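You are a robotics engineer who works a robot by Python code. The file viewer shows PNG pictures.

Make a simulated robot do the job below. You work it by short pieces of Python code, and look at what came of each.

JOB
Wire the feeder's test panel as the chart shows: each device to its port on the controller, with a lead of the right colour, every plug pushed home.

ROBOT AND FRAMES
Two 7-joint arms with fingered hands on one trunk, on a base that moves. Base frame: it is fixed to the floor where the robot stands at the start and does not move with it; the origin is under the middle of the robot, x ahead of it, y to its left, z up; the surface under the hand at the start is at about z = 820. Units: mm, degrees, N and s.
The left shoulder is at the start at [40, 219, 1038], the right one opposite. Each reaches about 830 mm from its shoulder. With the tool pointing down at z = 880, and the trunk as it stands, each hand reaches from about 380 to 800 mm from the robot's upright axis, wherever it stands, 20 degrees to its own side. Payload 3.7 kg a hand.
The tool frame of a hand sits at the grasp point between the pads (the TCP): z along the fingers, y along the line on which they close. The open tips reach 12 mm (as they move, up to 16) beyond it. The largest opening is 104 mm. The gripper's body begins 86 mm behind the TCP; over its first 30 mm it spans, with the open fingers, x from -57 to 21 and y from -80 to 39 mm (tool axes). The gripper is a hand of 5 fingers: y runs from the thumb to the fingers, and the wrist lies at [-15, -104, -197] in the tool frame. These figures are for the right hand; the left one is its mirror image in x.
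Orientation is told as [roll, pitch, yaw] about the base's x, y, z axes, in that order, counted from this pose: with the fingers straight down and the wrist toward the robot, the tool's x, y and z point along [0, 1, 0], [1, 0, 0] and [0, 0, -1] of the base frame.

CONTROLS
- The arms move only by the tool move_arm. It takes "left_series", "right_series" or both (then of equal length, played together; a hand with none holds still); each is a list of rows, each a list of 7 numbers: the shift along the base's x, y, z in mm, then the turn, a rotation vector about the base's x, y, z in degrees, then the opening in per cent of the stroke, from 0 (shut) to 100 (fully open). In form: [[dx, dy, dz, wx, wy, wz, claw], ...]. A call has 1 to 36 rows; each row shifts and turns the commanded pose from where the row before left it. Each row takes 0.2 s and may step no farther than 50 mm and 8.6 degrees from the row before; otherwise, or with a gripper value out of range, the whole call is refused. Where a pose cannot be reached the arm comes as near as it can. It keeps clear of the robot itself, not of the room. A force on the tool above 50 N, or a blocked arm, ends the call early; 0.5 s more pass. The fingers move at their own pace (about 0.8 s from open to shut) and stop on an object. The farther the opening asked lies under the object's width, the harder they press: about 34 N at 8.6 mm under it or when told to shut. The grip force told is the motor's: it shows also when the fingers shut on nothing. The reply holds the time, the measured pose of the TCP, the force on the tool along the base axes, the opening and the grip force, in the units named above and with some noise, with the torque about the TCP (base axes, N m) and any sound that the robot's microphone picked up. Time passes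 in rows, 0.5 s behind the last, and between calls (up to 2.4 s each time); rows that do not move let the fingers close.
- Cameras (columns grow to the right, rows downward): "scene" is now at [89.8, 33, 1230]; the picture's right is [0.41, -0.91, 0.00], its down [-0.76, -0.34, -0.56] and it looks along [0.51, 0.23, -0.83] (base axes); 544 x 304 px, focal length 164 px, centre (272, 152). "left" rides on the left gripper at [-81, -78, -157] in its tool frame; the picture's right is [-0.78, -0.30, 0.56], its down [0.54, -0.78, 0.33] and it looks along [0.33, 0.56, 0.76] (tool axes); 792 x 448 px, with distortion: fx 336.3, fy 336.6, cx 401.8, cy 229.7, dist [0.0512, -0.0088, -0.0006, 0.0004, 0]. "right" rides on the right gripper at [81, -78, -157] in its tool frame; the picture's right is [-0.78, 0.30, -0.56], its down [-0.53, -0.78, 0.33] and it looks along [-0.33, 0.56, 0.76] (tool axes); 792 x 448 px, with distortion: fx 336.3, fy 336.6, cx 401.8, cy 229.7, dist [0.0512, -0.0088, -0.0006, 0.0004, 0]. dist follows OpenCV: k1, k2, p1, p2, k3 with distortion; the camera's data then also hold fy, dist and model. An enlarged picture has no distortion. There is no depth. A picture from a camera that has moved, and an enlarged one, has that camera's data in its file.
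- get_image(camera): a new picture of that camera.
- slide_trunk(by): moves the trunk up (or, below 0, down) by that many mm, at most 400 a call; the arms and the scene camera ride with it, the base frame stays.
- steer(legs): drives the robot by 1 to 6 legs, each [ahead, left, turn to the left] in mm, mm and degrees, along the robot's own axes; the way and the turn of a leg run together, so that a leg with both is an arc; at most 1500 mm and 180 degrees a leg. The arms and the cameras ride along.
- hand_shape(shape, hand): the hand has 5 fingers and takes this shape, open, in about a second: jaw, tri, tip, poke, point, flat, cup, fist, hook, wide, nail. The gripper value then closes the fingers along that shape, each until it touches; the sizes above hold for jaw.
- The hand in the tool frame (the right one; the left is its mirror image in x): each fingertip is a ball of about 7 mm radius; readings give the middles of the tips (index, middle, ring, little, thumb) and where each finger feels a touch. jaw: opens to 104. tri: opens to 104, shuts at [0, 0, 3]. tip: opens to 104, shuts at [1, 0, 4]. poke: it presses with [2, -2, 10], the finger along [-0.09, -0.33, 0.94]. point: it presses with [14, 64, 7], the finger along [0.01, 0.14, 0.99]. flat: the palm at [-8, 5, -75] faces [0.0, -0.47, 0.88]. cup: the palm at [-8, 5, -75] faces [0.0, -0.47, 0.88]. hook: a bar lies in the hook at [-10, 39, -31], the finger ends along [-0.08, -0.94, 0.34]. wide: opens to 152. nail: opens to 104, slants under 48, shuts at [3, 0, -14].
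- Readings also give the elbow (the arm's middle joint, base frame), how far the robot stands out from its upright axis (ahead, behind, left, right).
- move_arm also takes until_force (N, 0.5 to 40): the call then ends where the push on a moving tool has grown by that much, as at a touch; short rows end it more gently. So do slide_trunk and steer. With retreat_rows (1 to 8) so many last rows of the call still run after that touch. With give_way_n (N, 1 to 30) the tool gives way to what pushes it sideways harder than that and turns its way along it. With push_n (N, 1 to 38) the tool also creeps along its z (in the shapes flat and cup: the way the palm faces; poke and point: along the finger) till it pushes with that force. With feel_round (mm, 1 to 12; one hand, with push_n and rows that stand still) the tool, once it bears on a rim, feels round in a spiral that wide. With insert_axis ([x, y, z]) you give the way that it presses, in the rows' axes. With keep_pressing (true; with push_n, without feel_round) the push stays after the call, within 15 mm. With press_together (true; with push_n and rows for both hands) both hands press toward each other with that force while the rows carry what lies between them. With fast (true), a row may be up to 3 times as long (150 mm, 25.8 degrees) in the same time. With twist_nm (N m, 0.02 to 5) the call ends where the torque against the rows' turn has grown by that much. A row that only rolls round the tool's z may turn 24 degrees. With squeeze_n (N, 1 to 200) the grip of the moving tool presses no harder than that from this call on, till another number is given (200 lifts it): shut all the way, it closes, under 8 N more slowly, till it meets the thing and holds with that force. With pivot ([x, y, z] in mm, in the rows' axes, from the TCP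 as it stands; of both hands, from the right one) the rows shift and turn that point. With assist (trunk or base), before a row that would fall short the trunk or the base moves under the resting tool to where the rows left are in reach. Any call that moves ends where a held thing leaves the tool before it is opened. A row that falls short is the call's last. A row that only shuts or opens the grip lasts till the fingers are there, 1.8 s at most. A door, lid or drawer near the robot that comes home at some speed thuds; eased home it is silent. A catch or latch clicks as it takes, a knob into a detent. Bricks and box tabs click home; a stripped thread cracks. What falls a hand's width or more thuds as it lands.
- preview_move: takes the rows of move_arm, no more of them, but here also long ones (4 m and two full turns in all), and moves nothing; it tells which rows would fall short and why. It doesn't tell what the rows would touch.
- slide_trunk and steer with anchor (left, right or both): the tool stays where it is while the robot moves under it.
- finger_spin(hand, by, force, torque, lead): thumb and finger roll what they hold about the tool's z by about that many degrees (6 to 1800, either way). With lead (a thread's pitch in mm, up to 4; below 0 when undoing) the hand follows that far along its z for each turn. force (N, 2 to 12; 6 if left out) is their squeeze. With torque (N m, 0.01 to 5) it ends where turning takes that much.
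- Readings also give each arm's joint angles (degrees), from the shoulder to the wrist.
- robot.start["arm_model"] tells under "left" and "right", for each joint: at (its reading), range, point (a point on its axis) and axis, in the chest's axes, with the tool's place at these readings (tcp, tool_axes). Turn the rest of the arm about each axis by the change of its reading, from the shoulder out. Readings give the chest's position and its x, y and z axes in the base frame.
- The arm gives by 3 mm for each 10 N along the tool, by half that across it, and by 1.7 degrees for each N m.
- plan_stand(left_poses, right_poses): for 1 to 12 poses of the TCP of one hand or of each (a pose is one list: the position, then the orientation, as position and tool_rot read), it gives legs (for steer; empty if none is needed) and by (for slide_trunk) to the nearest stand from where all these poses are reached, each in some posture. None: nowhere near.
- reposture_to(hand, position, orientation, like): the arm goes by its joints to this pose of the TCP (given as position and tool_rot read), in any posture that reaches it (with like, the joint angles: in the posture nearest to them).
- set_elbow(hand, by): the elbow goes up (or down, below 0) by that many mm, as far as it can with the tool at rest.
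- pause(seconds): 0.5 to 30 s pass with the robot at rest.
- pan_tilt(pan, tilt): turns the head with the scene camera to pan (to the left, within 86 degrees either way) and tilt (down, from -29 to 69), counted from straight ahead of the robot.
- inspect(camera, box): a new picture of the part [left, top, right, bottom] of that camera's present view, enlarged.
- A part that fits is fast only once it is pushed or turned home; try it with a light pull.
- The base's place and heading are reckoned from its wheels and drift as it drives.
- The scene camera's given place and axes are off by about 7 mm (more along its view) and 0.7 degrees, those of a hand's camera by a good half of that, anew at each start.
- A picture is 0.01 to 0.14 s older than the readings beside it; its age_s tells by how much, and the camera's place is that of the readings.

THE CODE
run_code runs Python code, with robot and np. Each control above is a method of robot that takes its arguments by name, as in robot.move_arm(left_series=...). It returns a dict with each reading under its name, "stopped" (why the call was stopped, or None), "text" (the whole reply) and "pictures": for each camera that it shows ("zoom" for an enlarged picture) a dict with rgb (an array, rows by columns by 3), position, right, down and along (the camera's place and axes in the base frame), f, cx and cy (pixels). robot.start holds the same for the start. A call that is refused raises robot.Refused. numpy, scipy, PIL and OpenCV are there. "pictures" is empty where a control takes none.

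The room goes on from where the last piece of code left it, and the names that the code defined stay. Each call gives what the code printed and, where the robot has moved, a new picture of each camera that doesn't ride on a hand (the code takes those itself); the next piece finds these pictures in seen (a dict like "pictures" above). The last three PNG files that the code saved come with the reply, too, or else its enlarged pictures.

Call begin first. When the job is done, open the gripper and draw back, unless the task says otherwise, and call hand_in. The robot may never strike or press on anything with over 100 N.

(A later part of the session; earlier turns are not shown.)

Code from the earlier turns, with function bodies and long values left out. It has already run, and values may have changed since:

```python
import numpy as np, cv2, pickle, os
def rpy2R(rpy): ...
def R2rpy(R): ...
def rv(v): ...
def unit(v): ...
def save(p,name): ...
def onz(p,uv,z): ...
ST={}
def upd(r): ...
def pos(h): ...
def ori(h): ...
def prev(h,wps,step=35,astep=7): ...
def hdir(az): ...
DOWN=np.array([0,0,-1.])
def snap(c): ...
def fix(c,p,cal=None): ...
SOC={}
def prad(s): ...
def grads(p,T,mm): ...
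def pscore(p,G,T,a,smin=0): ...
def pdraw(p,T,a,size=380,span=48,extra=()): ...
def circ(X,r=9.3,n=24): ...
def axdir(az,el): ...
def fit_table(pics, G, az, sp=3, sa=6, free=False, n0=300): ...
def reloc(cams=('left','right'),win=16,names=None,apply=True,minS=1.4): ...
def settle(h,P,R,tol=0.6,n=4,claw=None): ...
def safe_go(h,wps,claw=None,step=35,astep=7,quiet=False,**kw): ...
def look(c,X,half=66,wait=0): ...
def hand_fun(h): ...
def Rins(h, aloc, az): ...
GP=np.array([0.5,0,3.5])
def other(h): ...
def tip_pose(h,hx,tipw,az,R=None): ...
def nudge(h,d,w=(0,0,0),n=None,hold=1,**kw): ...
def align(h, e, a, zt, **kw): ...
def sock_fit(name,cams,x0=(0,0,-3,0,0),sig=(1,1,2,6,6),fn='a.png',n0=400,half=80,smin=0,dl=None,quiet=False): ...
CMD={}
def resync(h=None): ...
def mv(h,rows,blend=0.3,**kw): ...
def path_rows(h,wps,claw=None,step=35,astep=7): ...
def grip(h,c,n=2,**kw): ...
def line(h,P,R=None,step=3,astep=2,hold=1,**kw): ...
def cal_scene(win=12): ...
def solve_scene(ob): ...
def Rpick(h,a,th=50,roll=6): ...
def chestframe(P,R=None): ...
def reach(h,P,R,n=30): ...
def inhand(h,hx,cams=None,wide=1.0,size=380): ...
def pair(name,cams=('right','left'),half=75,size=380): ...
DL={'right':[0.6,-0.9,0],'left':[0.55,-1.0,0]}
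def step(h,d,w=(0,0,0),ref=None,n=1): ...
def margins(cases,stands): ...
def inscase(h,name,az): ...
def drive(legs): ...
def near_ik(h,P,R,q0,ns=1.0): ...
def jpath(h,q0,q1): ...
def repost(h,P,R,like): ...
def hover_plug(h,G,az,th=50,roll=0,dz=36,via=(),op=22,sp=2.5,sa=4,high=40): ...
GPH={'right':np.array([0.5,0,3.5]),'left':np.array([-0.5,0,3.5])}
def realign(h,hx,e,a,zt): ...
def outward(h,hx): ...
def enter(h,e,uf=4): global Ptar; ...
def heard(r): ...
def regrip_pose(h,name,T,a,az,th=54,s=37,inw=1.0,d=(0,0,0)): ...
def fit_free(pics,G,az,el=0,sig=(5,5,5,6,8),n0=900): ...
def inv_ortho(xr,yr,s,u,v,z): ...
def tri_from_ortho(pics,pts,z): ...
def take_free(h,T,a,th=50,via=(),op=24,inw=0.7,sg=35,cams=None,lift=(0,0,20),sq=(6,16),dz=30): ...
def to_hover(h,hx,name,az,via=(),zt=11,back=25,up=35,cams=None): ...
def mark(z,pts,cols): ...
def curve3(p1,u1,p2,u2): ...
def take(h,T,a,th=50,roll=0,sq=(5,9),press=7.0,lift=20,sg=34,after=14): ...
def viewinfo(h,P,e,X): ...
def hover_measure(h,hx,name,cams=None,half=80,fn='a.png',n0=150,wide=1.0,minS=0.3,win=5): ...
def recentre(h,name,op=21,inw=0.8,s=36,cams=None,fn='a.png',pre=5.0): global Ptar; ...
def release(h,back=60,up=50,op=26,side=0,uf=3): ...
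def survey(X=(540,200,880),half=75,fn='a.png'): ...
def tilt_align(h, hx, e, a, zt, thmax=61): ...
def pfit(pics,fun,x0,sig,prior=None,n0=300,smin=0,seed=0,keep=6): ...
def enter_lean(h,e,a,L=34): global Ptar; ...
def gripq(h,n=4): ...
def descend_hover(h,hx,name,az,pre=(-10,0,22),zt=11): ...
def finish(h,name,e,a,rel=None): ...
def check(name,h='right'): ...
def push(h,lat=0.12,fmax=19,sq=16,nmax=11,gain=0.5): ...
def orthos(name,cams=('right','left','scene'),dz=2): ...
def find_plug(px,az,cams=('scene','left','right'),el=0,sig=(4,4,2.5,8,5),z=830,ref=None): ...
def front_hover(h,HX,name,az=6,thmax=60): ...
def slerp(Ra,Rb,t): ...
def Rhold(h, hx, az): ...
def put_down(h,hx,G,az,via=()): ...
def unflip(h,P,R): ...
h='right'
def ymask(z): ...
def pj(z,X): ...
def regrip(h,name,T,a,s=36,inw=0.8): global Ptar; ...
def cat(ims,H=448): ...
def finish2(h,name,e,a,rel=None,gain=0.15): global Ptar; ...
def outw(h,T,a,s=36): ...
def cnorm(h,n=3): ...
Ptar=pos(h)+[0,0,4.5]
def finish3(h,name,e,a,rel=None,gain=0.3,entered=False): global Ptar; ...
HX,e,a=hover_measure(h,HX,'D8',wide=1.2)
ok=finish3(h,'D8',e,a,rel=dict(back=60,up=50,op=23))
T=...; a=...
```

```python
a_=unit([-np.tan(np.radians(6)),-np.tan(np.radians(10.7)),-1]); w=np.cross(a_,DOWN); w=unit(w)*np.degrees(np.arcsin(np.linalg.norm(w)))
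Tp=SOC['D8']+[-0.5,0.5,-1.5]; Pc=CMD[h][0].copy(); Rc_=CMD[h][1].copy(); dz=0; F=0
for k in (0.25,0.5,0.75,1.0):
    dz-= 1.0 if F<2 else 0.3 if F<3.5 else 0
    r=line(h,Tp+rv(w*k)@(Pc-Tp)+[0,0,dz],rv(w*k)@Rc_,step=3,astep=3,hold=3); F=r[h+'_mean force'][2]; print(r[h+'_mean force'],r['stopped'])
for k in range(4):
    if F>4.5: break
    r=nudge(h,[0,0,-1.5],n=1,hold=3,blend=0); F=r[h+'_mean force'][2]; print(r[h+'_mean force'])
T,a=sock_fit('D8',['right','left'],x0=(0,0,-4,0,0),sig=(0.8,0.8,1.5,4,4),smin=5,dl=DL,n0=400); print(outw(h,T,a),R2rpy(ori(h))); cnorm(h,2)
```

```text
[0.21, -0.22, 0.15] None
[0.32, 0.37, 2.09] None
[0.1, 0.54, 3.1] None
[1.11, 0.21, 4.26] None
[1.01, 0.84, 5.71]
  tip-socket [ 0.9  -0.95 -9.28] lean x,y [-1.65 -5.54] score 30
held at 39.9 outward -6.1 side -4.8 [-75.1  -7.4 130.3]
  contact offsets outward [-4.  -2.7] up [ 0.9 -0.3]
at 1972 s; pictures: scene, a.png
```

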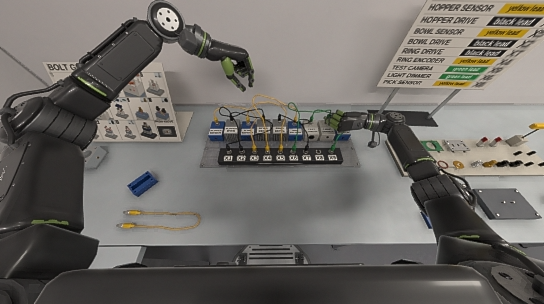

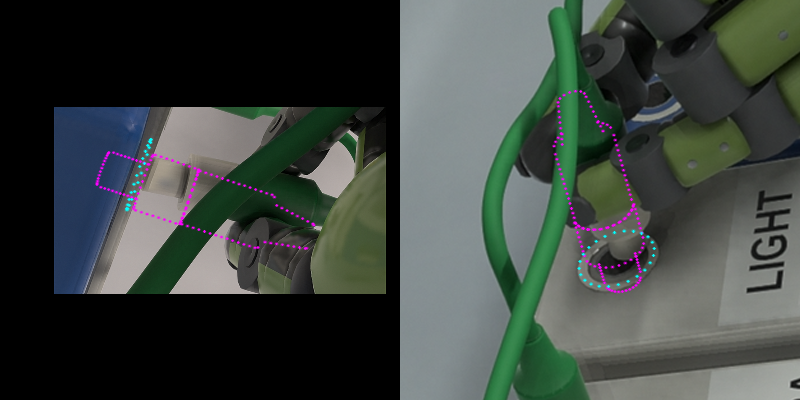

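```python
T,a=sock_fit('D8',['right','left'],x0=(0,0,-0.5,-5,-6),sig=(1.5,1.5,1.0,4,4),smin=0,dl=DL,n0=600); print(outw(h,T,a))
save(cat([look('left',SOC['D8']+[0,0,12],30)['rgb'],look('scene',SOC['D8']+[0,0,12],12)['rgb'],look('right',SOC['D8']+[0,0,15],90)['rgb']],360),'b.png')
r=upd(robot.pause(seconds=0.5)); print(r[h+'_mean force'],r[h+'_fingertips'][0],r[h+'_fingertips'][4],r.get(h+'_touch'),pos(h))
```

```text
tip-socket [-0.14  1.24 -0.66] lean x,y [-8.73 -5.3 ] score 45
held at 31.0 outward -7.5 side 0.7
[1.52, 0.32, 6.1] [1.9, 8.9, 4.2] [-1.9, -7.4, 2.5] [[1.9, 6.0, -0.1], None, None, None, [0.0, -4.5, -0.2]] [653.6 -46.3 902.8]
at 1973 s; pictures: scene, a.png, b.png
```

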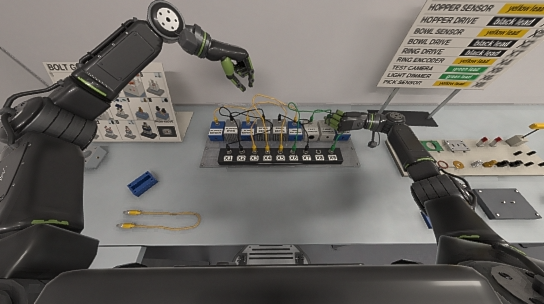

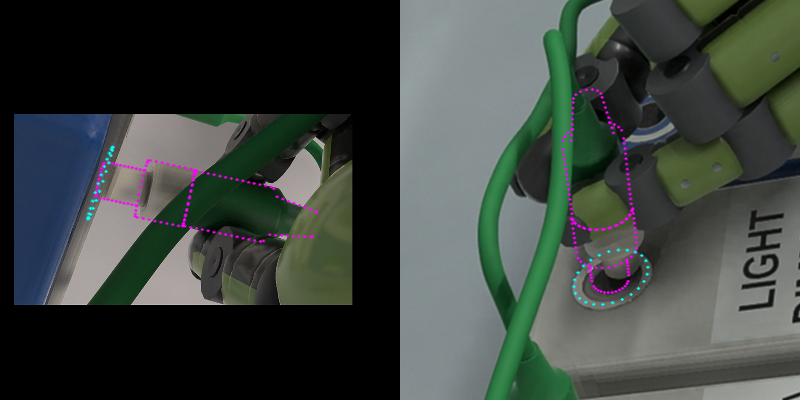

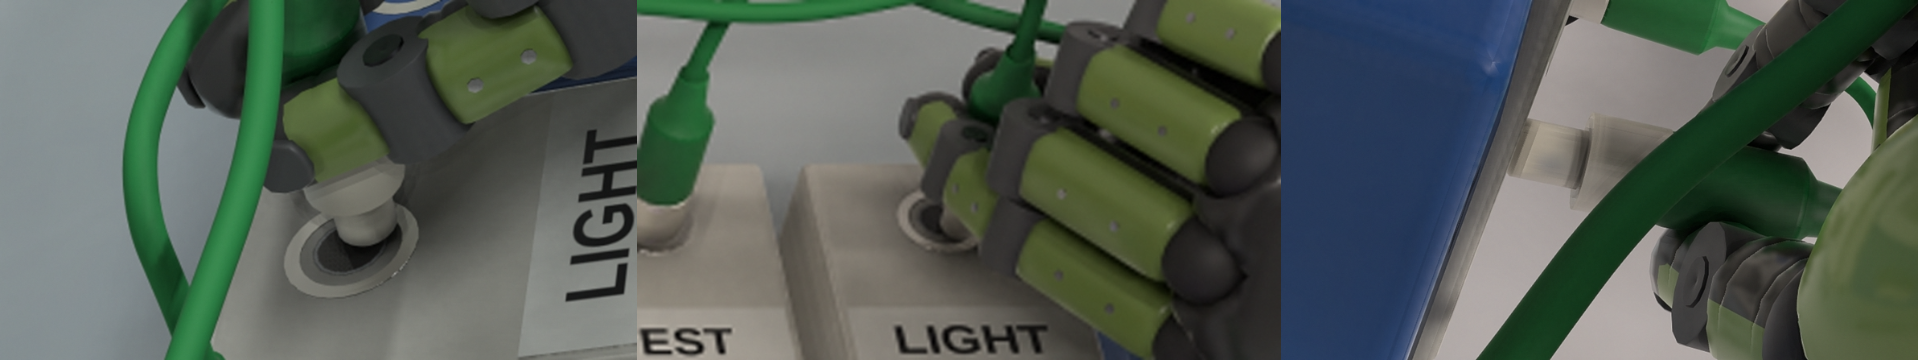

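```python
r=grip(h,0,n=2,squeeze_n=11)
r=nudge(h,[0,0,9],n=4,hold=2); resync(h); print(r[h+'_mean force'],r['stopped'],r.get(h+'_touch'),r[h+'_fingertips'][0],r[h+'_fingertips'][4],r[h+'_gripper_force'])
Rn=rpy2R([-64,-3,131]); line(h,pos(h)+[2,3,1],Rn,step=3,astep=3,hold=1)
HX,ims=inhand(h,[1,0,-1,65,-2],cams=['right','left'],wide=2)
HX,e,a=hover_measure(h,HX,'D8',wide=1.4); print(outward(h,HX)); cnorm(h,2)
save(cat(ims+[look('left',SOC['D8']+[0,0,12],30)['rgb'],look('scene',SOC['D8']+[0,0,12],12)['rgb']],300),'b.png')
```

```text
[-0.31, 0.08, -0.15] None [[4.4, 5.6, -16.9], None, None, None, [2.4, -8.9, -18.1]] [1.9, 2.8, 3.9] [1.2, -5.9, 1.9] 11.6
in hand [-3.89 -2.19 -1.18 58.66  0.54] score 41 outward -0.3 held at 27.1 w 0.0 gf 11.3
  ring right 1.72 [0.52 3.48]  ring left 3.74 [-1.57  1.91]
  hx [-3.45 -2.32 -2.61 56.32 -0.03] score 42 tip-socket [ 3.04  0.88 10.41] axis [ 0.07  0.13 -0.99]
(np.float64(-1.4829532070221183), np.float64(26.64976229705994))
  contact offsets outward [-19.9 -18.4] up [8.5 7.4]
at 1979 s; pictures: scene, a.png, b.png
```

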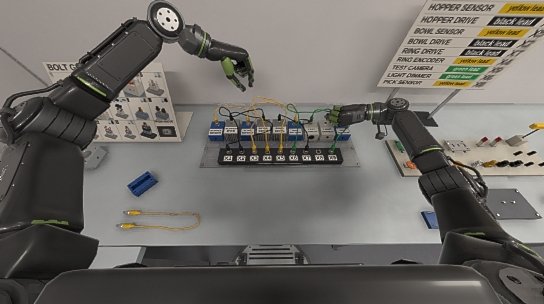

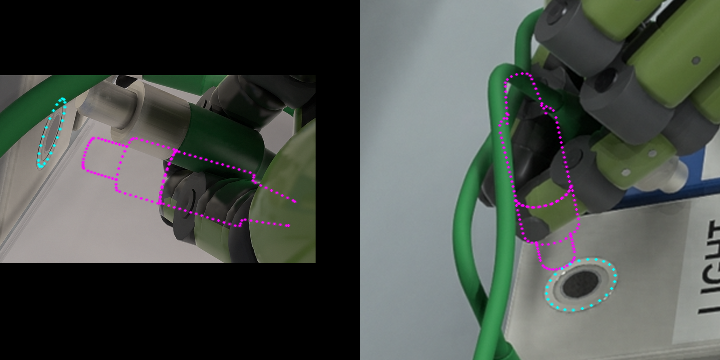

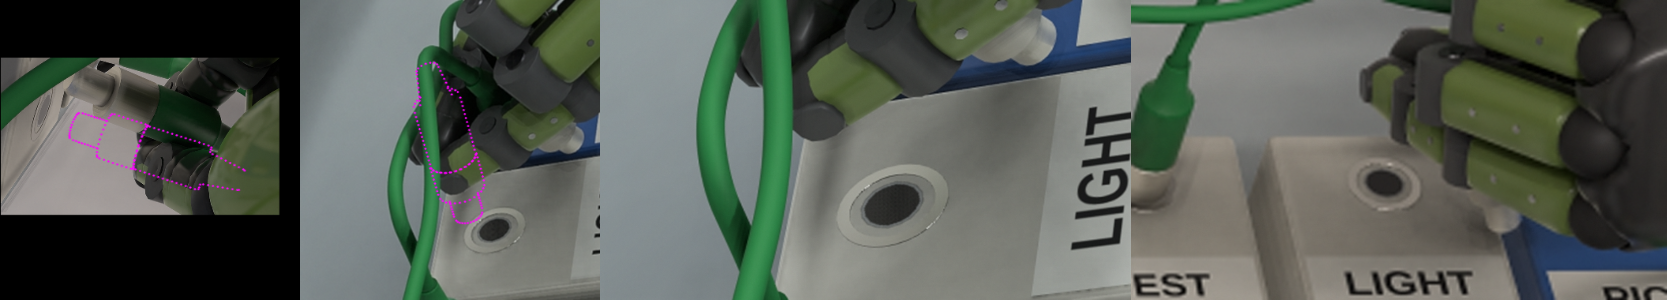

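```python
r=nudge(h,[0,0,15],n=4,hold=1); print(r.get(h+'_touch'))
HX,ims=inhand(h,[3,-1.5,-17.5,75,0],cams=['right'],wide=3)
HX,ims=inhand(h,HX,cams=['right','scene'],wide=1.5)
save(cat(ims+[snap('right')['rgb']],380),'a.png')
T,a=hand_fun(h)[0](HX); print(T-SOC['D8'],a)
```

```text
[[3.8, 7.4, -17.9], None, None, None, [1.9, -7.3, -18.0]]
in hand [  4.25   0.96 -23.21  60.06   5.06] score 26 outward -23.8 held at 23.4 w 0.0 gf 11.4
in hand [  4.31   0.77 -23.35  60.42   5.06] score 36 outward -24.0 held at 23.5 w 0.0 gf 10.9
[-16.72  -6.41  27.68] [-0.04  0.15 -0.99]
at 1981 s; pictures: scene, a.png
```

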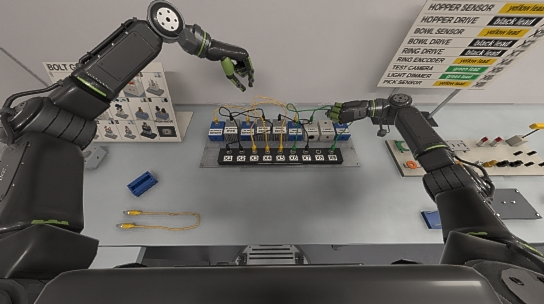

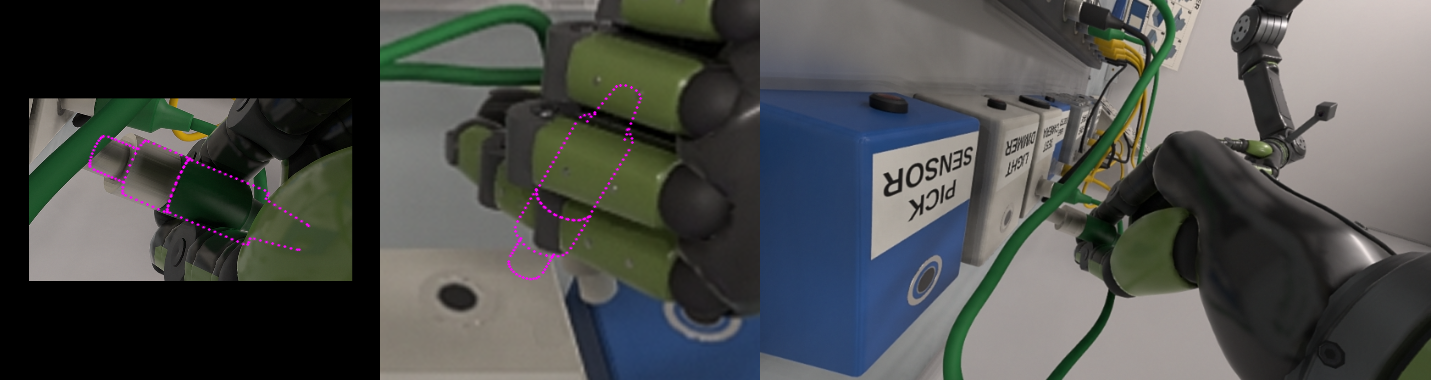

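```python
best_=None
for th0 in (80,95):
    x_,ims=inhand(h,[2,-0.5,-18,th0,0],cams=['right','scene','left'],wide=1.6)
    T,a=hand_fun(h)[0](x_); print(T-SOC['D8'],a)
    save(cat(ims,380),'a%d.png'%th0)
```

```text
in hand [  4.3   -1.34 -15.37  84.23   3.74] score 51 outward -18.2 held at 34.6 w 0.0 gf 11.1
[-19.9  -12.9   25.97] [-0.33 -0.14 -0.93]
in hand [  2.35  -0.62 -15.    88.76   0.08] score 52 outward -17.7 held at 34.1 w 0.0 gf 11.3
[-19.86 -15.07  28.43] [-0.35 -0.23 -0.91]
at 1982 s; pictures: scene, a80.png, a95.png
```

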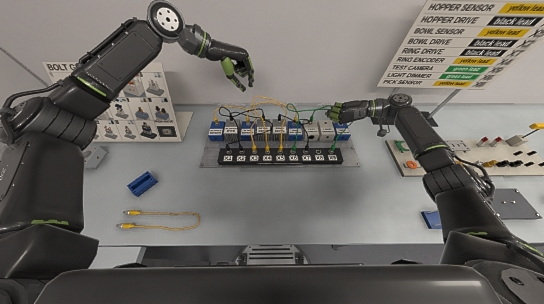

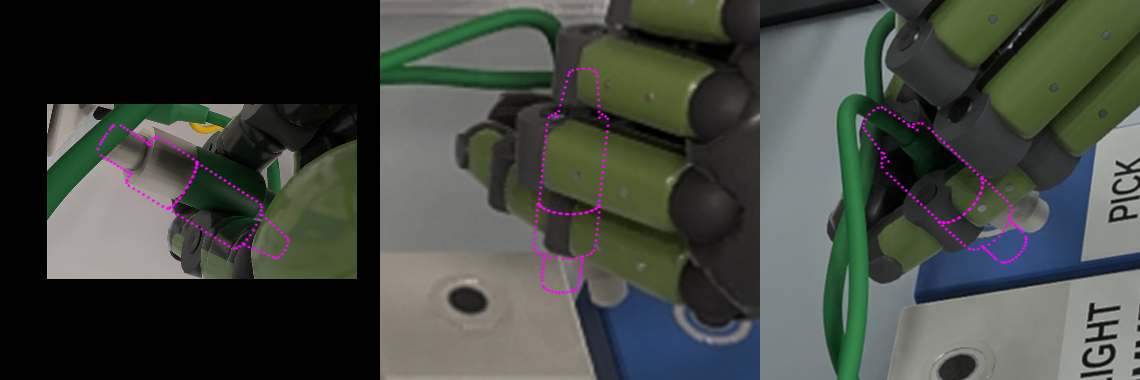

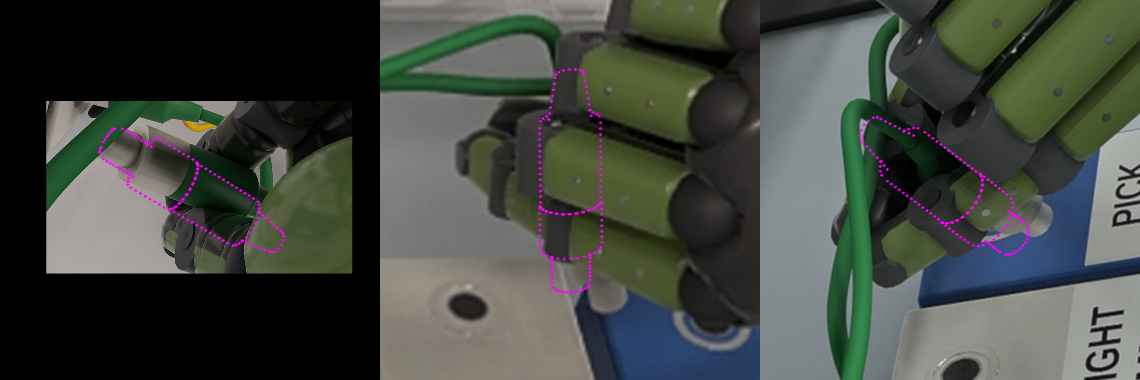

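```python
Rs=ori(h); Ps=pos(h); Rd=rpy2R([-25,0,100]); Gd=np.array([295,-115,833.])
wps=[(Ps+[-15,0,110],Rs),(np.array([540,-40,1110.]),slerp(Rs,Rd,0.5)),(np.array([400,-80,1040.]),Rd),(Gd+[5,0,100],Rd),(Gd+[0,0,15],Rd)]
safe_go(h,wps,step=18,astep=6)
r=line(h,Gd+[0,0,-6],Rd,step=2.5,hold=0,until_force=2); print(pos(h),r['stopped'] is not None,r.get(h+'_touch'))
save(cat([look('scene',pos(h),30)['rgb'],snap('right')['rgb']],380),'c.png')
for c in (6,12,18,26): grip(h,c,n=2)
line(h,CMD[h][0]+[0,0,30],step=5,hold=0); line(h,CMD[h][0]+[10,-30,90],step=20,hold=1)
pl,pr_,zs=survey((430,-30,860),70)
```

```text
right t 1990.4 P [294.7, -114.3, 846.7] rpy [-24.9, 0.1, 100.2] F [0.4, -0.9, 0.7] T [0.0, -0.01, 0.02] w 0.0 gf 11.5 q [38.2, 102.0, -85.8, 135.9, 113.6, -17.1, -106.5] 
   > right_touch: [[3.9, 7.0, -18.1], -, -, -, [2.6, -7.0, -18.7]]
   > right joints allow a turn about the tool's z of: [40.0, -110.0]
   elbow [86.8, -388.8, 1224.0]
[ 295.3 -114.1  834. ] True [[3.9, 7.8, -17.8], None, None, None, [2.2, -6.6, -18.6]]
at 2001 s; pictures: scene, c.png, a.png, b.png
```

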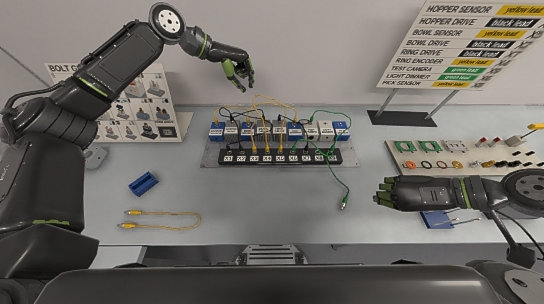

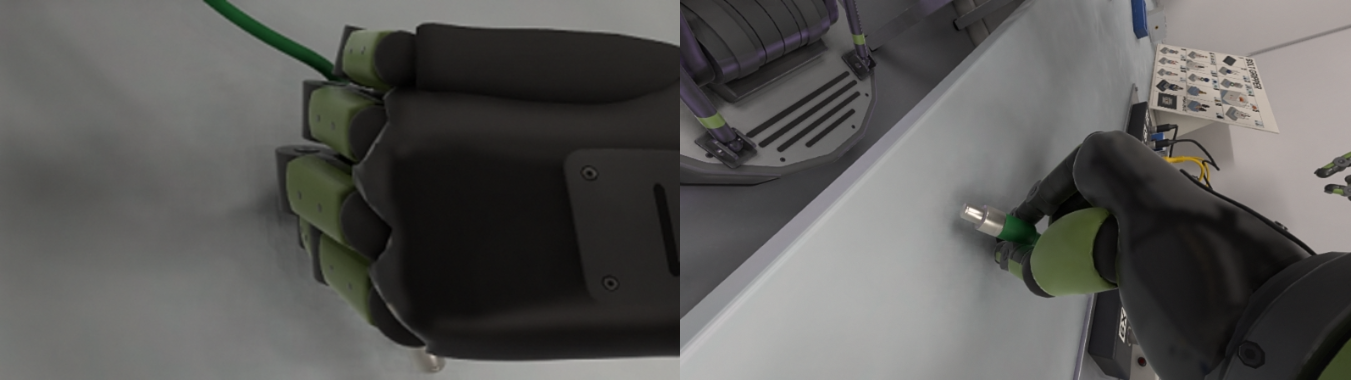

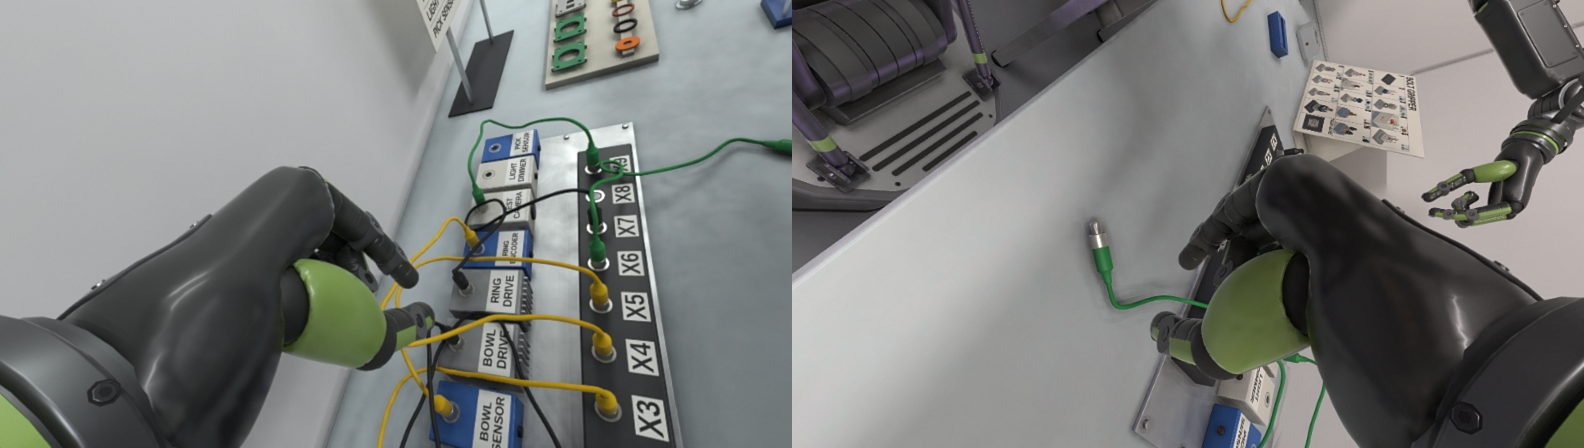

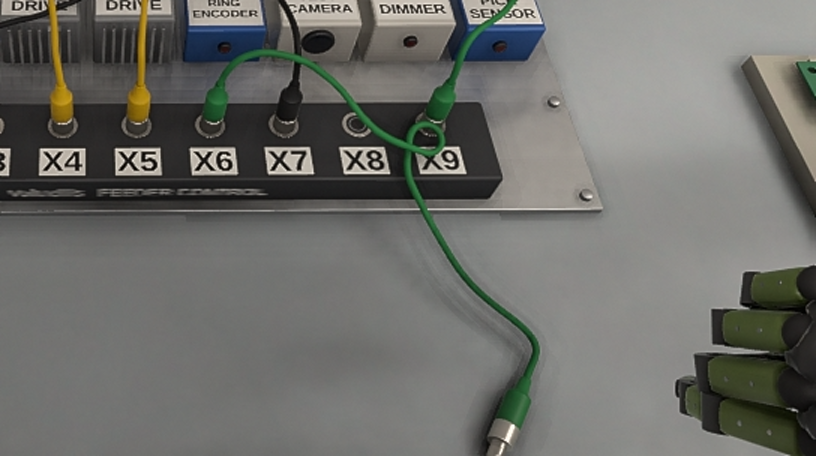

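```python
ps=fix('scene',snap('scene')); print(onz(ps,[[344,204]],829))
T,a,x,ims=find_plug([344,204],150,cams=('scene','right'),sig=(5,5,2.5,10,5))
G=T-34*a; az=np.degrees(np.arctan2(a[1],a[0]))%360
Rp=Rpick(h,hdir(az),50,0); Pg=G-Rp@GP
print(ST[h+'_joint angles'],ST[h+'_elbow'])
print(prev(h,[(Pg+[0,0,110],Rp),(Pg+[0,0,-5],Rp)],25,7)['text'][:300])
margins([('pick',h,Pg,Rp)],[(0,0,0),(-80,0,0)]); reach(h,Pg,Rp)
save(cat(ims,300),'a.png')
```

```text
[[318.36 -84.3  829.  ]]
plug [328.23 -93.25 830.6  151.47   0.29] score 84 tip [298.35 -77.02 830.78]
[51.7, 117.7, -75.5, 139.1, 132.5, -38.5, -109.9] [14.9, -371.2, 1271.4]
every row is in reach
right fingertips at the last pose, as now bent (base frame): [[339.0, -75.0, 825.0], [361.0, -116.0, 858.0], [375.0, -127.0, 854.0], [386.0, -136.0, 851.0], [319.0, -113.0, 825.0]]
stand (ahead,left,up)           (0, 0, 0)    (-80, 0, 0)
pick                             42 (j4 101)       44 (j4 84)
margin 42 q [  2.  65. -22. 102. 115. -72. -37.] elbow [ 137. -356. 1045.] wrist [ 402. -252.  974.]
at 2001 s; pictures: scene, a.png
```

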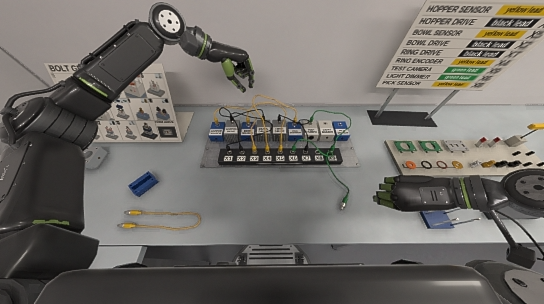

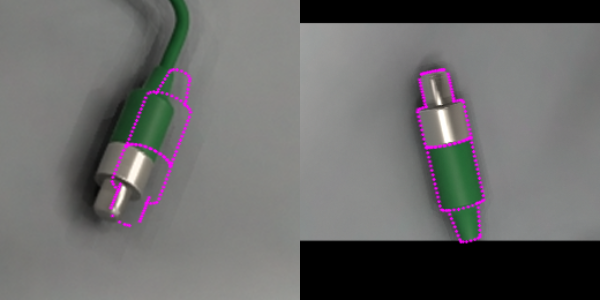

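```python
safe_go(h,[(Pg+[0,-10,110],Rp)],claw=22,step=25)
el=ST[h+'_elbow'][2]
if el>1110:
    r=upd(robot.set_elbow(hand=h,by=float(1080-el))); print(r[h+'_joint angles'],r[h+'_elbow'],r['stopped']); upd(robot.pause(seconds=0.5)); resync(h)
T,a,im=hover_plug('right',G[:2],az,sp=4,high=0)
save(im,'a.png')
```

```text
right t 2003.9 P [330.1, -103.9, 942.7] rpy [40.3, 0.1, 61.4] F [0.4, 1.1, 0.9] T [0.0, -0.02, 0.03] w 22.0 gf 0.2 q [38.1, 86.4, -55.4, 111.0, 136.0, -67.0, -37.1] 
   > right joints allow a turn about the tool's z of: [210.0, -140.0]
   elbow [146.6, -387.5, 1166.2]
[-3.4, 71.3, -1.8, 111.1, 122.0, -80.3, -25.9] [127.0, -372.5, 1082.7] None
plug [328.6  -90.88 151.3 ] score 59 q [-5.6, 65.0, -7.6, 104.9, 115.0, -78.7, -34.4] elbow [118.9, -359.5, 1049.5]
at 2008 s; pictures: scene, a.png
```

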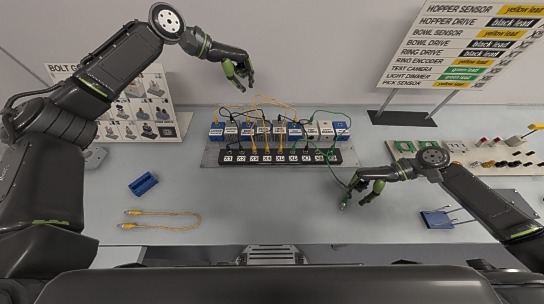

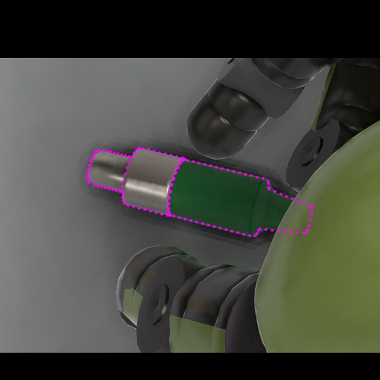

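```python
ok=take('right',T,a,after=20)
print(ok)
gripq('right',3)
HX,ims=inhand('right',[0,0.3,5,50,0],cams=['right'])
save(cat([ims[0],snap('left')['rgb']],380),'a.png')
Tl,al=hand_fun(h)[1](HX); Ri=Rins(h,al,42)
Rs=ori(h); Ps=pos(h)
wps=[(Ps+[10,5,80],Rs),(np.array([410,-30,1050.]),slerp(Rs,Ri,0.5)),(np.array([540,20,1150.]),Ri)]
print(prev(h,wps,20,6)['text'][:300])
```

```text
touch at [333.  -92.2 832.4] rel [1.22 0.43 1.54] True rot err [-0.31  0.06 -0.1 ]
pressed [ 0.92 -0.07  0.64] F 7.3 [[-4.9, 12.1, 10.1], None, None, None, [-4.0, -14.8, 9.9]]
closed 5 13.9 5.4 [[-0.3, 8.1, 5.4], None, None, None, [-0.8, -11.7, 6.8]] [0.58, -0.79, 7.14]
closed 9 13.9 9.1 [[-1.6, 8.2, 6.0], None, None, None, [0.8, -8.6, 4.2]] [0.54, -0.09, 6.37]
lifted 13.8 8.5 [0.8, 10.7, 2.6] [1.2, -13.3, 2.4] 
firm 12.2 20.4 [[1.7, 7.2, 3.8], None, None, None, [1.1, -7.0, 1.5]]
True
  contacts [1.07 6.93 3.37] [ 0.67 -7.27  2.1 ] span 14.3 gf 20.3
in hand [ 0.    1.27  1.13 49.49 -1.39] score 47 outward -0.1 held at 32.3 w 12.0 gf 20.0
every row is in reach
right fingertips at the last pose, as now bent (base frame): [[534.0, 30.0, 1147.0], [513.0, -7.0, 1193.0], [520.0, -6.0, 1211.0], [523.0, -4.0, 1223.0], [549.0, 13.0, 1147.0]]
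at 2021 s; pictures: scene, a.png
```

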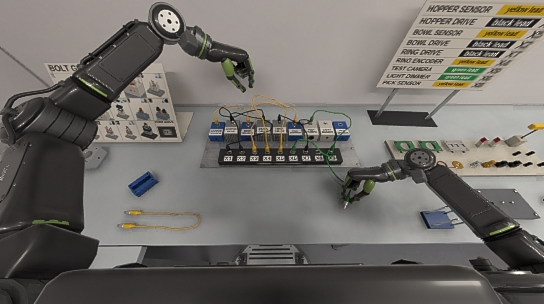

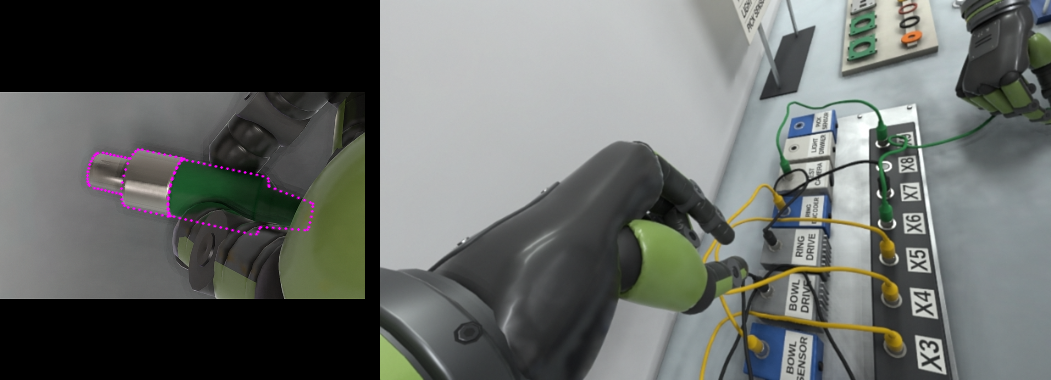

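```python
grip(h,0,n=1,squeeze_n=16)
safe_go(h,wps,step=18,astep=6)
P,R=tip_pose(h,HX,SOC['D8']+[0,0,11],42)
safe_go(h,[(P+[-25,20,170],R),(P+[-18,0,90],R)],step=16,astep=6)
HX,ims=inhand(h,HX,cams=['right','left'],wide=2)
pl,pr_,zs=survey((620,-40,920),55)
save(cat(ims+orthos('D8'),336),'c.png')
```

```text
right t 2027.4 P [539.5, 22.1, 1149.1] rpy [-49.6, -1.1, 131.0] F [0.2, -0.1, -0.4] T [-0.01, 0.02, 0.02] w 8.9 gf 7.0 q [58.0, 37.3, -15.6, 97.4, 103.1, -94.0, -92.5] 
   > right_touch: [[-1.0, 6.3, 3.9], -, -, -, [-5.1, -7.7, 3.6]]
   > right joints allow a turn about the tool's z of: [170.0, -110.0]
   elbow [330.7, -242.5, 1064.1]
right t 2030.7 P [636.6, -47.1, 1007.8] rpy [-49.7, -1.4, 130.9] F [-0.4, 0.5, 0.6] T [-0.03, -0.01, 0.02] w 8.6 gf 7.1 q [52.9, 35.0, -17.4, 66.1, 97.5, -94.9, -127.4] 
   > right_touch: [[-0.1, 6.1, 4.0], -, -, -, [-4.1, -7.0, 3.9]]
   > right joints allow a turn about the tool's z of: [240.0, -70.0]
   elbow [324.3, -228.2, 1042.4]
in hand [ -2.5    1.12   6.09  48.46 -18.39] score 104 outward 3.6 held at 33.7 w 8.6 gf 7.3
at 2032 s; pictures: scene, a.png, b.png, c.png
```

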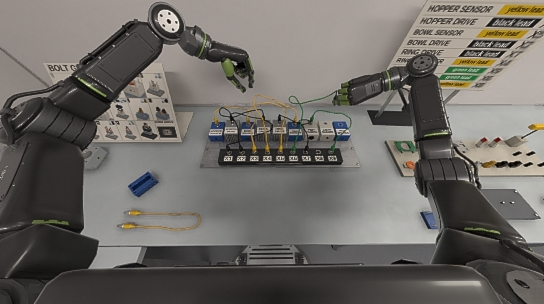

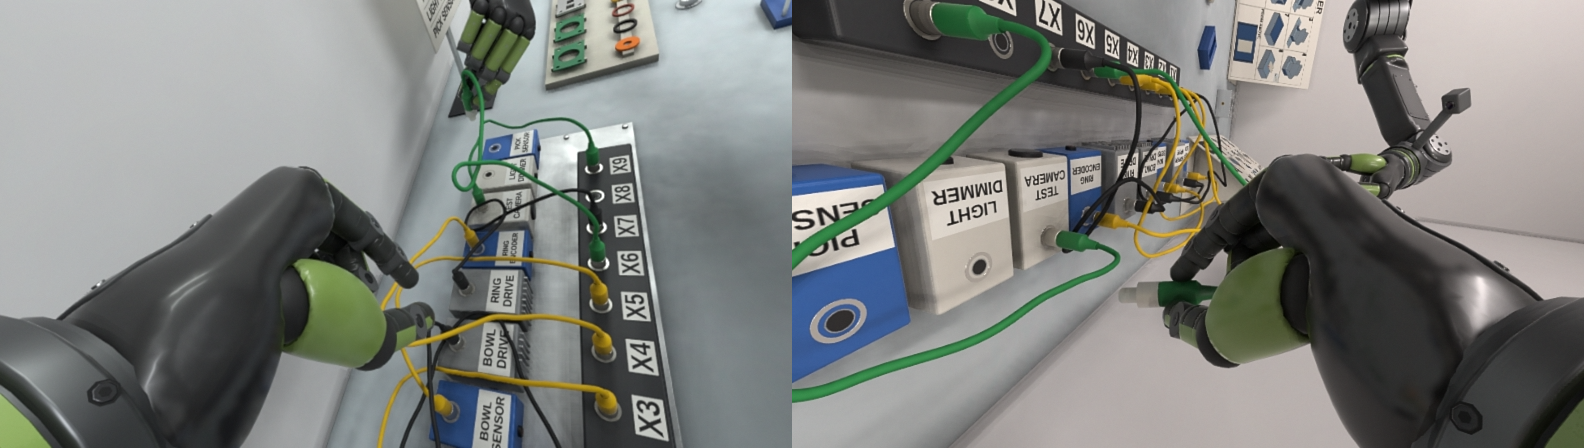

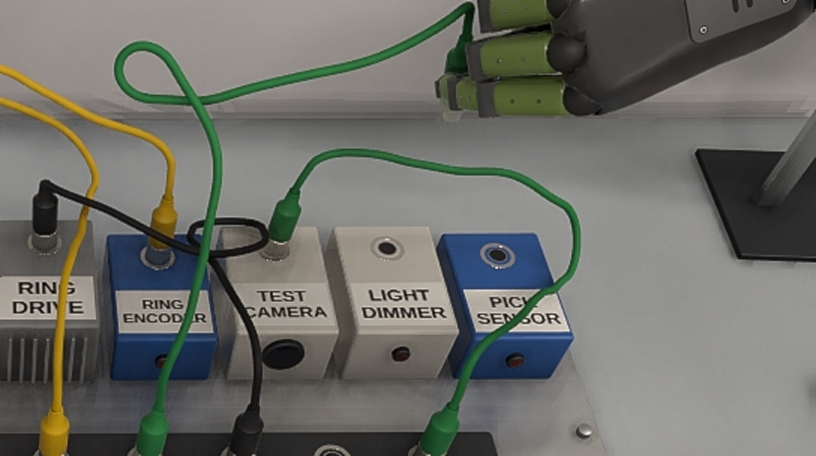

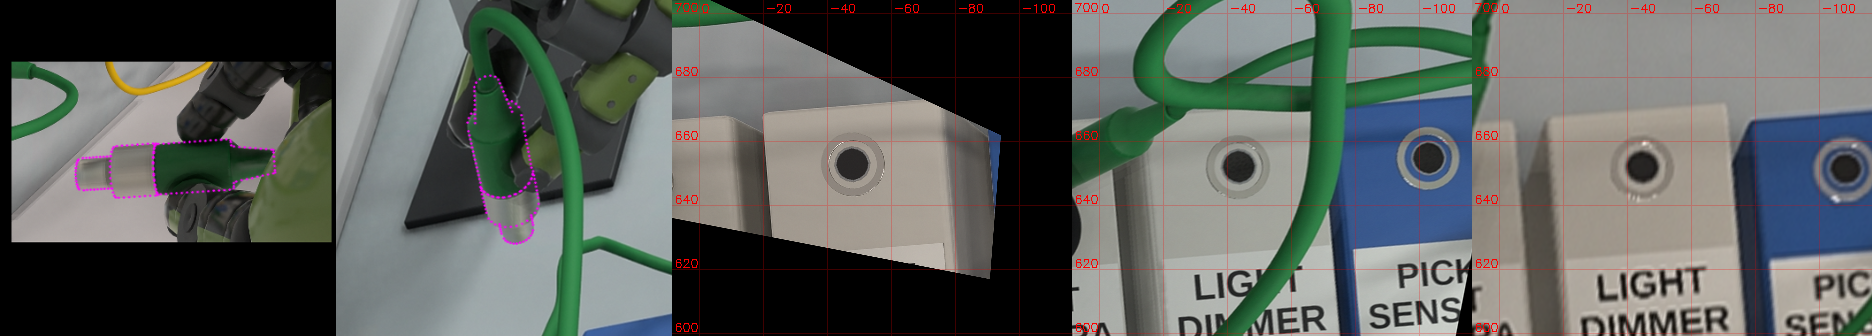

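```python
grip(h,0,n=1,squeeze_n=20)
HX,e,a=descend_hover(h,HX,'D8',42,pre=(-18,0,12)); print(R2rpy(ori(h))); cnorm(h,2)
save(cat([look('left',SOC['D8']+[0,0,12],30)['rgb'],look('scene',SOC['D8']+[0,0,12],12)['rgb']],300),'b.png')
```

```text
F [0.2, 0.5, 0.4]
  ring right 2.17 [1.3  2.34]  ring left 2.99 [-1.19  0.82]
  hx [ -5.51   0.33   7.31  49.58 -11.06] score 97 tip-socket [-0.54  2.74  9.74] axis [-0.08  0.11 -0.99]
  outward 6.2 held at 32.6 w 9.6 gf 8.7 q [41.7, 31.4, -11.9, 57.7, 102.0, -83.3, -127.6]
[-48.4 -18.5 116.6]
  contact offsets outward [-0.4  2.8] up [0.1 0.7]
at 2039 s; pictures: scene, a.png, b.png
```

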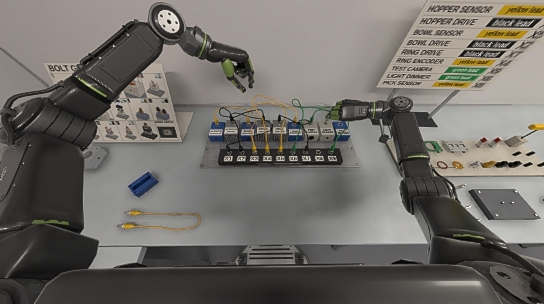

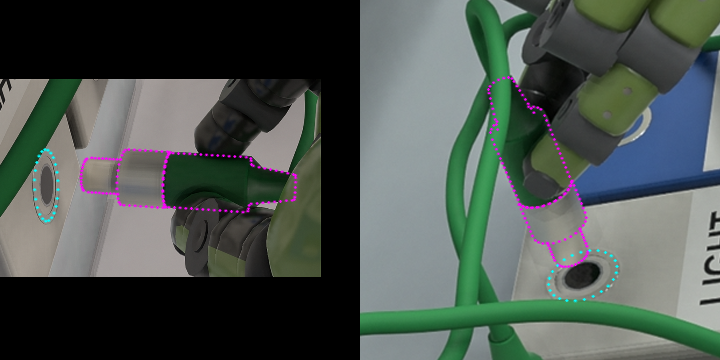

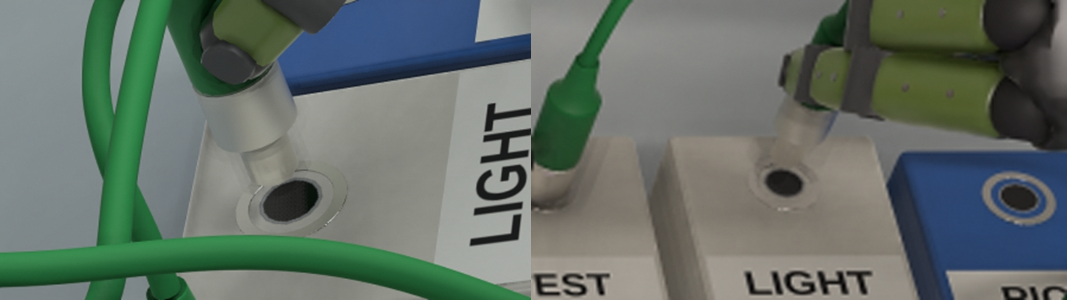

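```python
realign(h,HX,e,a,6)
HX,e,a=hover_measure(h,HX,'D8',cams=['right','left','scene'],wide=1.2); print(outward(h,HX),R2rpy(ori(h)))
save(cat([look('left',SOC['D8']+[0,0,12],30)['rgb'],look('scene',SOC['D8']+[0,0,12],12)['rgb']],300),'b.png')
```

```text
ring right 1.52 [0.71 1.85]  ring left 1.85 [-1.14  0.68]  ring scene 1.81 [0.03 0.98]
  hx [ -3.24  -0.59   8.79  49.09 -10.49] score 124 tip-socket [0.57 0.94 4.99] axis [ 0.    0.02 -1.  ]
(np.float64(5.800550296498608), np.float64(35.47184506221457)) [-49.8 -11.4 117. ]
at 2041 s; pictures: scene, a.png, b.png
```

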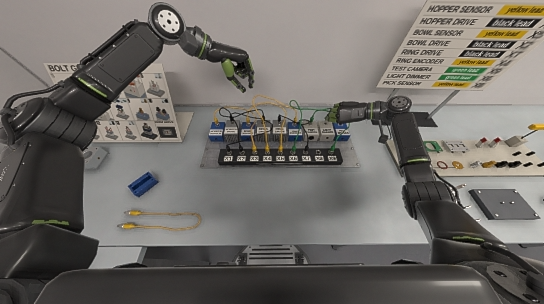

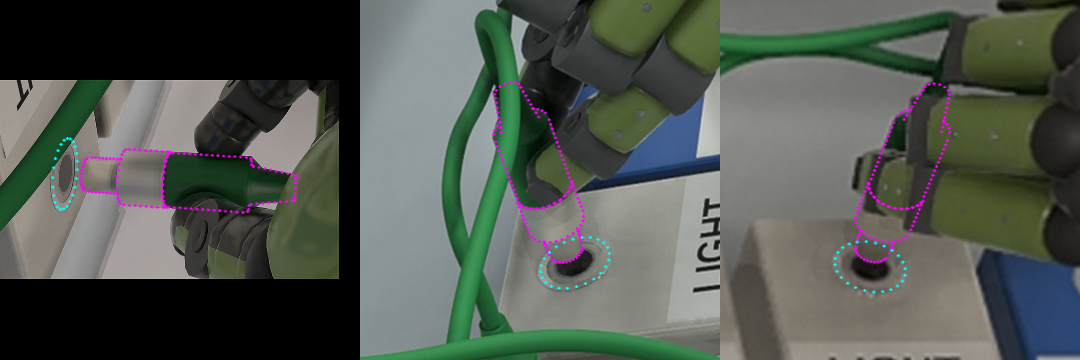

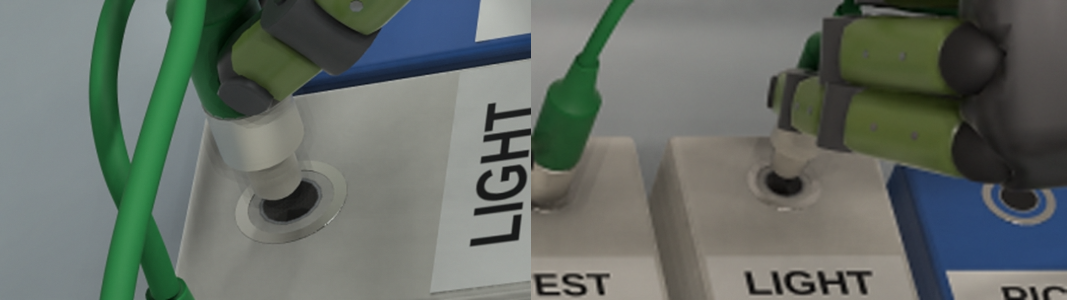

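```python
grip(h,0,n=1,squeeze_n=14); d=enter(h,e*[0.8,0.8,1])
for k in range(4):
    r=grip(h,0,n=2); F=r[h+'_mean force'][2]
    if F>4.3: break
    nudge(h,[0,0,-1.5],n=1,hold=0,blend=0)
print(r[h+'_mean force'],pos(h)-Ptar)
T,a=sock_fit('D8',['right','left','scene'],x0=(0,0,-3.5,0,0),sig=(1,1,2,4,4),smin=5,dl=DL,n0=400); print(outw(h,T,a))
save(cat([look('left',SOC['D8']+[0,0,12],30)['rgb'],look('scene',SOC['D8']+[0,0,12],12)['rgb']],300),'b.png')
```

```text
above [0.76 0.25 1.89] 8.0
  entered [ 0.66 -0.55 -4.91] stopped True [-0.5, 0.9, 0.1] 5.0 6.0
[-0.89, 0.22, 5.17] [-0.64  0.45 -8.51]
  tip-socket [-0.65  3.57 -5.98] lean x,y [ 2.79 -0.26] score 81
held at 33.4 outward 8.4 side -0.3
at 2049 s; pictures: scene, a.png, b.png
```

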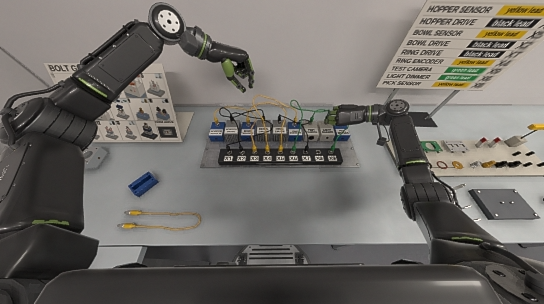

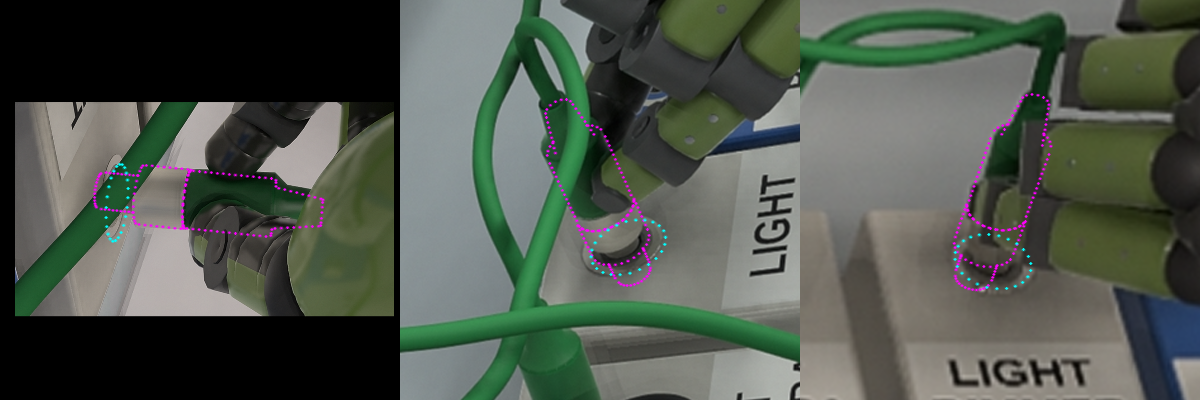

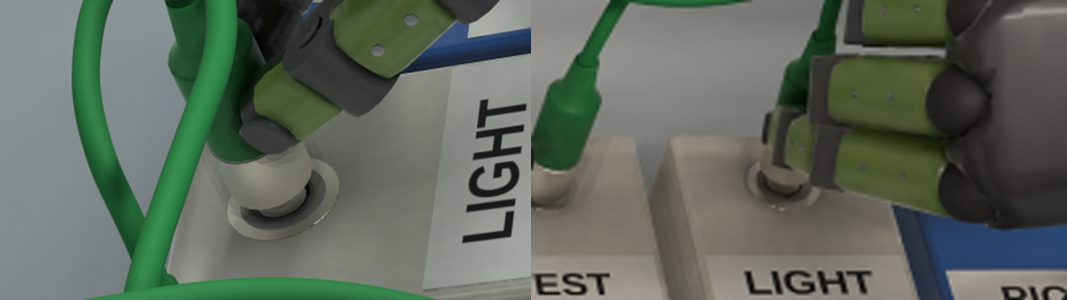

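```python
nudge(h,[0,0,3.0],n=1,hold=1,blend=0); grip(h,23); resync(h)
Rn=rpy2R([-49,0,130]); line(h,pos(h)+[0,0,4],Rn,step=3,astep=3,hold=1); upd(robot.pause(seconds=0.5))
def fit_rel(h,name,cams,n=2,x0=(0,0,-5,0,0)):
    Ts=[];As=[]
    for k in range(n):
        upd(robot.pause(seconds=0.5))
        T,a=sock_fit(name,cams,x0=x0,sig=(1.2,1.2,1.3,4,4),smin=5,dl=DL,n0=300); Ts.append(T-pos(h)); As.append(a)
    return np.mean(Ts,0)+pos(h),unit(np.mean(As,0))
DL['right']=np.zeros(3)
T,a=fit_rel(h,'D8',['right','left'],3); print(outw(h,T,a))
regrip(h,'D8',T,a,inw=0.5); c=cnorm(h,4)
T,a=fit_rel(h,'D8',['right','left'],2); print(outw(h,T,a))
```

```text
tip-socket [-0.37  2.71 -5.79] lean x,y [2.76 2.21] score 83
  tip-socket [-0.48  2.49 -5.67] lean x,y [2.94 2.47] score 85
  tip-socket [-0.47  2.51 -5.67] lean x,y [2.93 2.44] score 83
held at 38.1 outward 7.6 side -0.4
  regrip shift f 8.2 y -1.3 z -2.3
  closed 7.4 6.8 [[2.3, 6.5, 2.8], None, None, None, [0.8, -8.2, 2.3]] [-0.29, 0.44, 0.48]
  straightened [0.78, 1.26, 1.11]
  contact offsets outward [-2.1 -1.8] up [-1.6  0.4]
  tip-socket [ 0.32  1.71 -4.75] lean x,y [-0.74 -0.13] score 74
  tip-socket [ 0.31  1.65 -4.83] lean x,y [-0.7   0.17] score 74
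held at 34.5 outward -0.4 side -0.7
at 2063 s; pictures: scene, a.png
```

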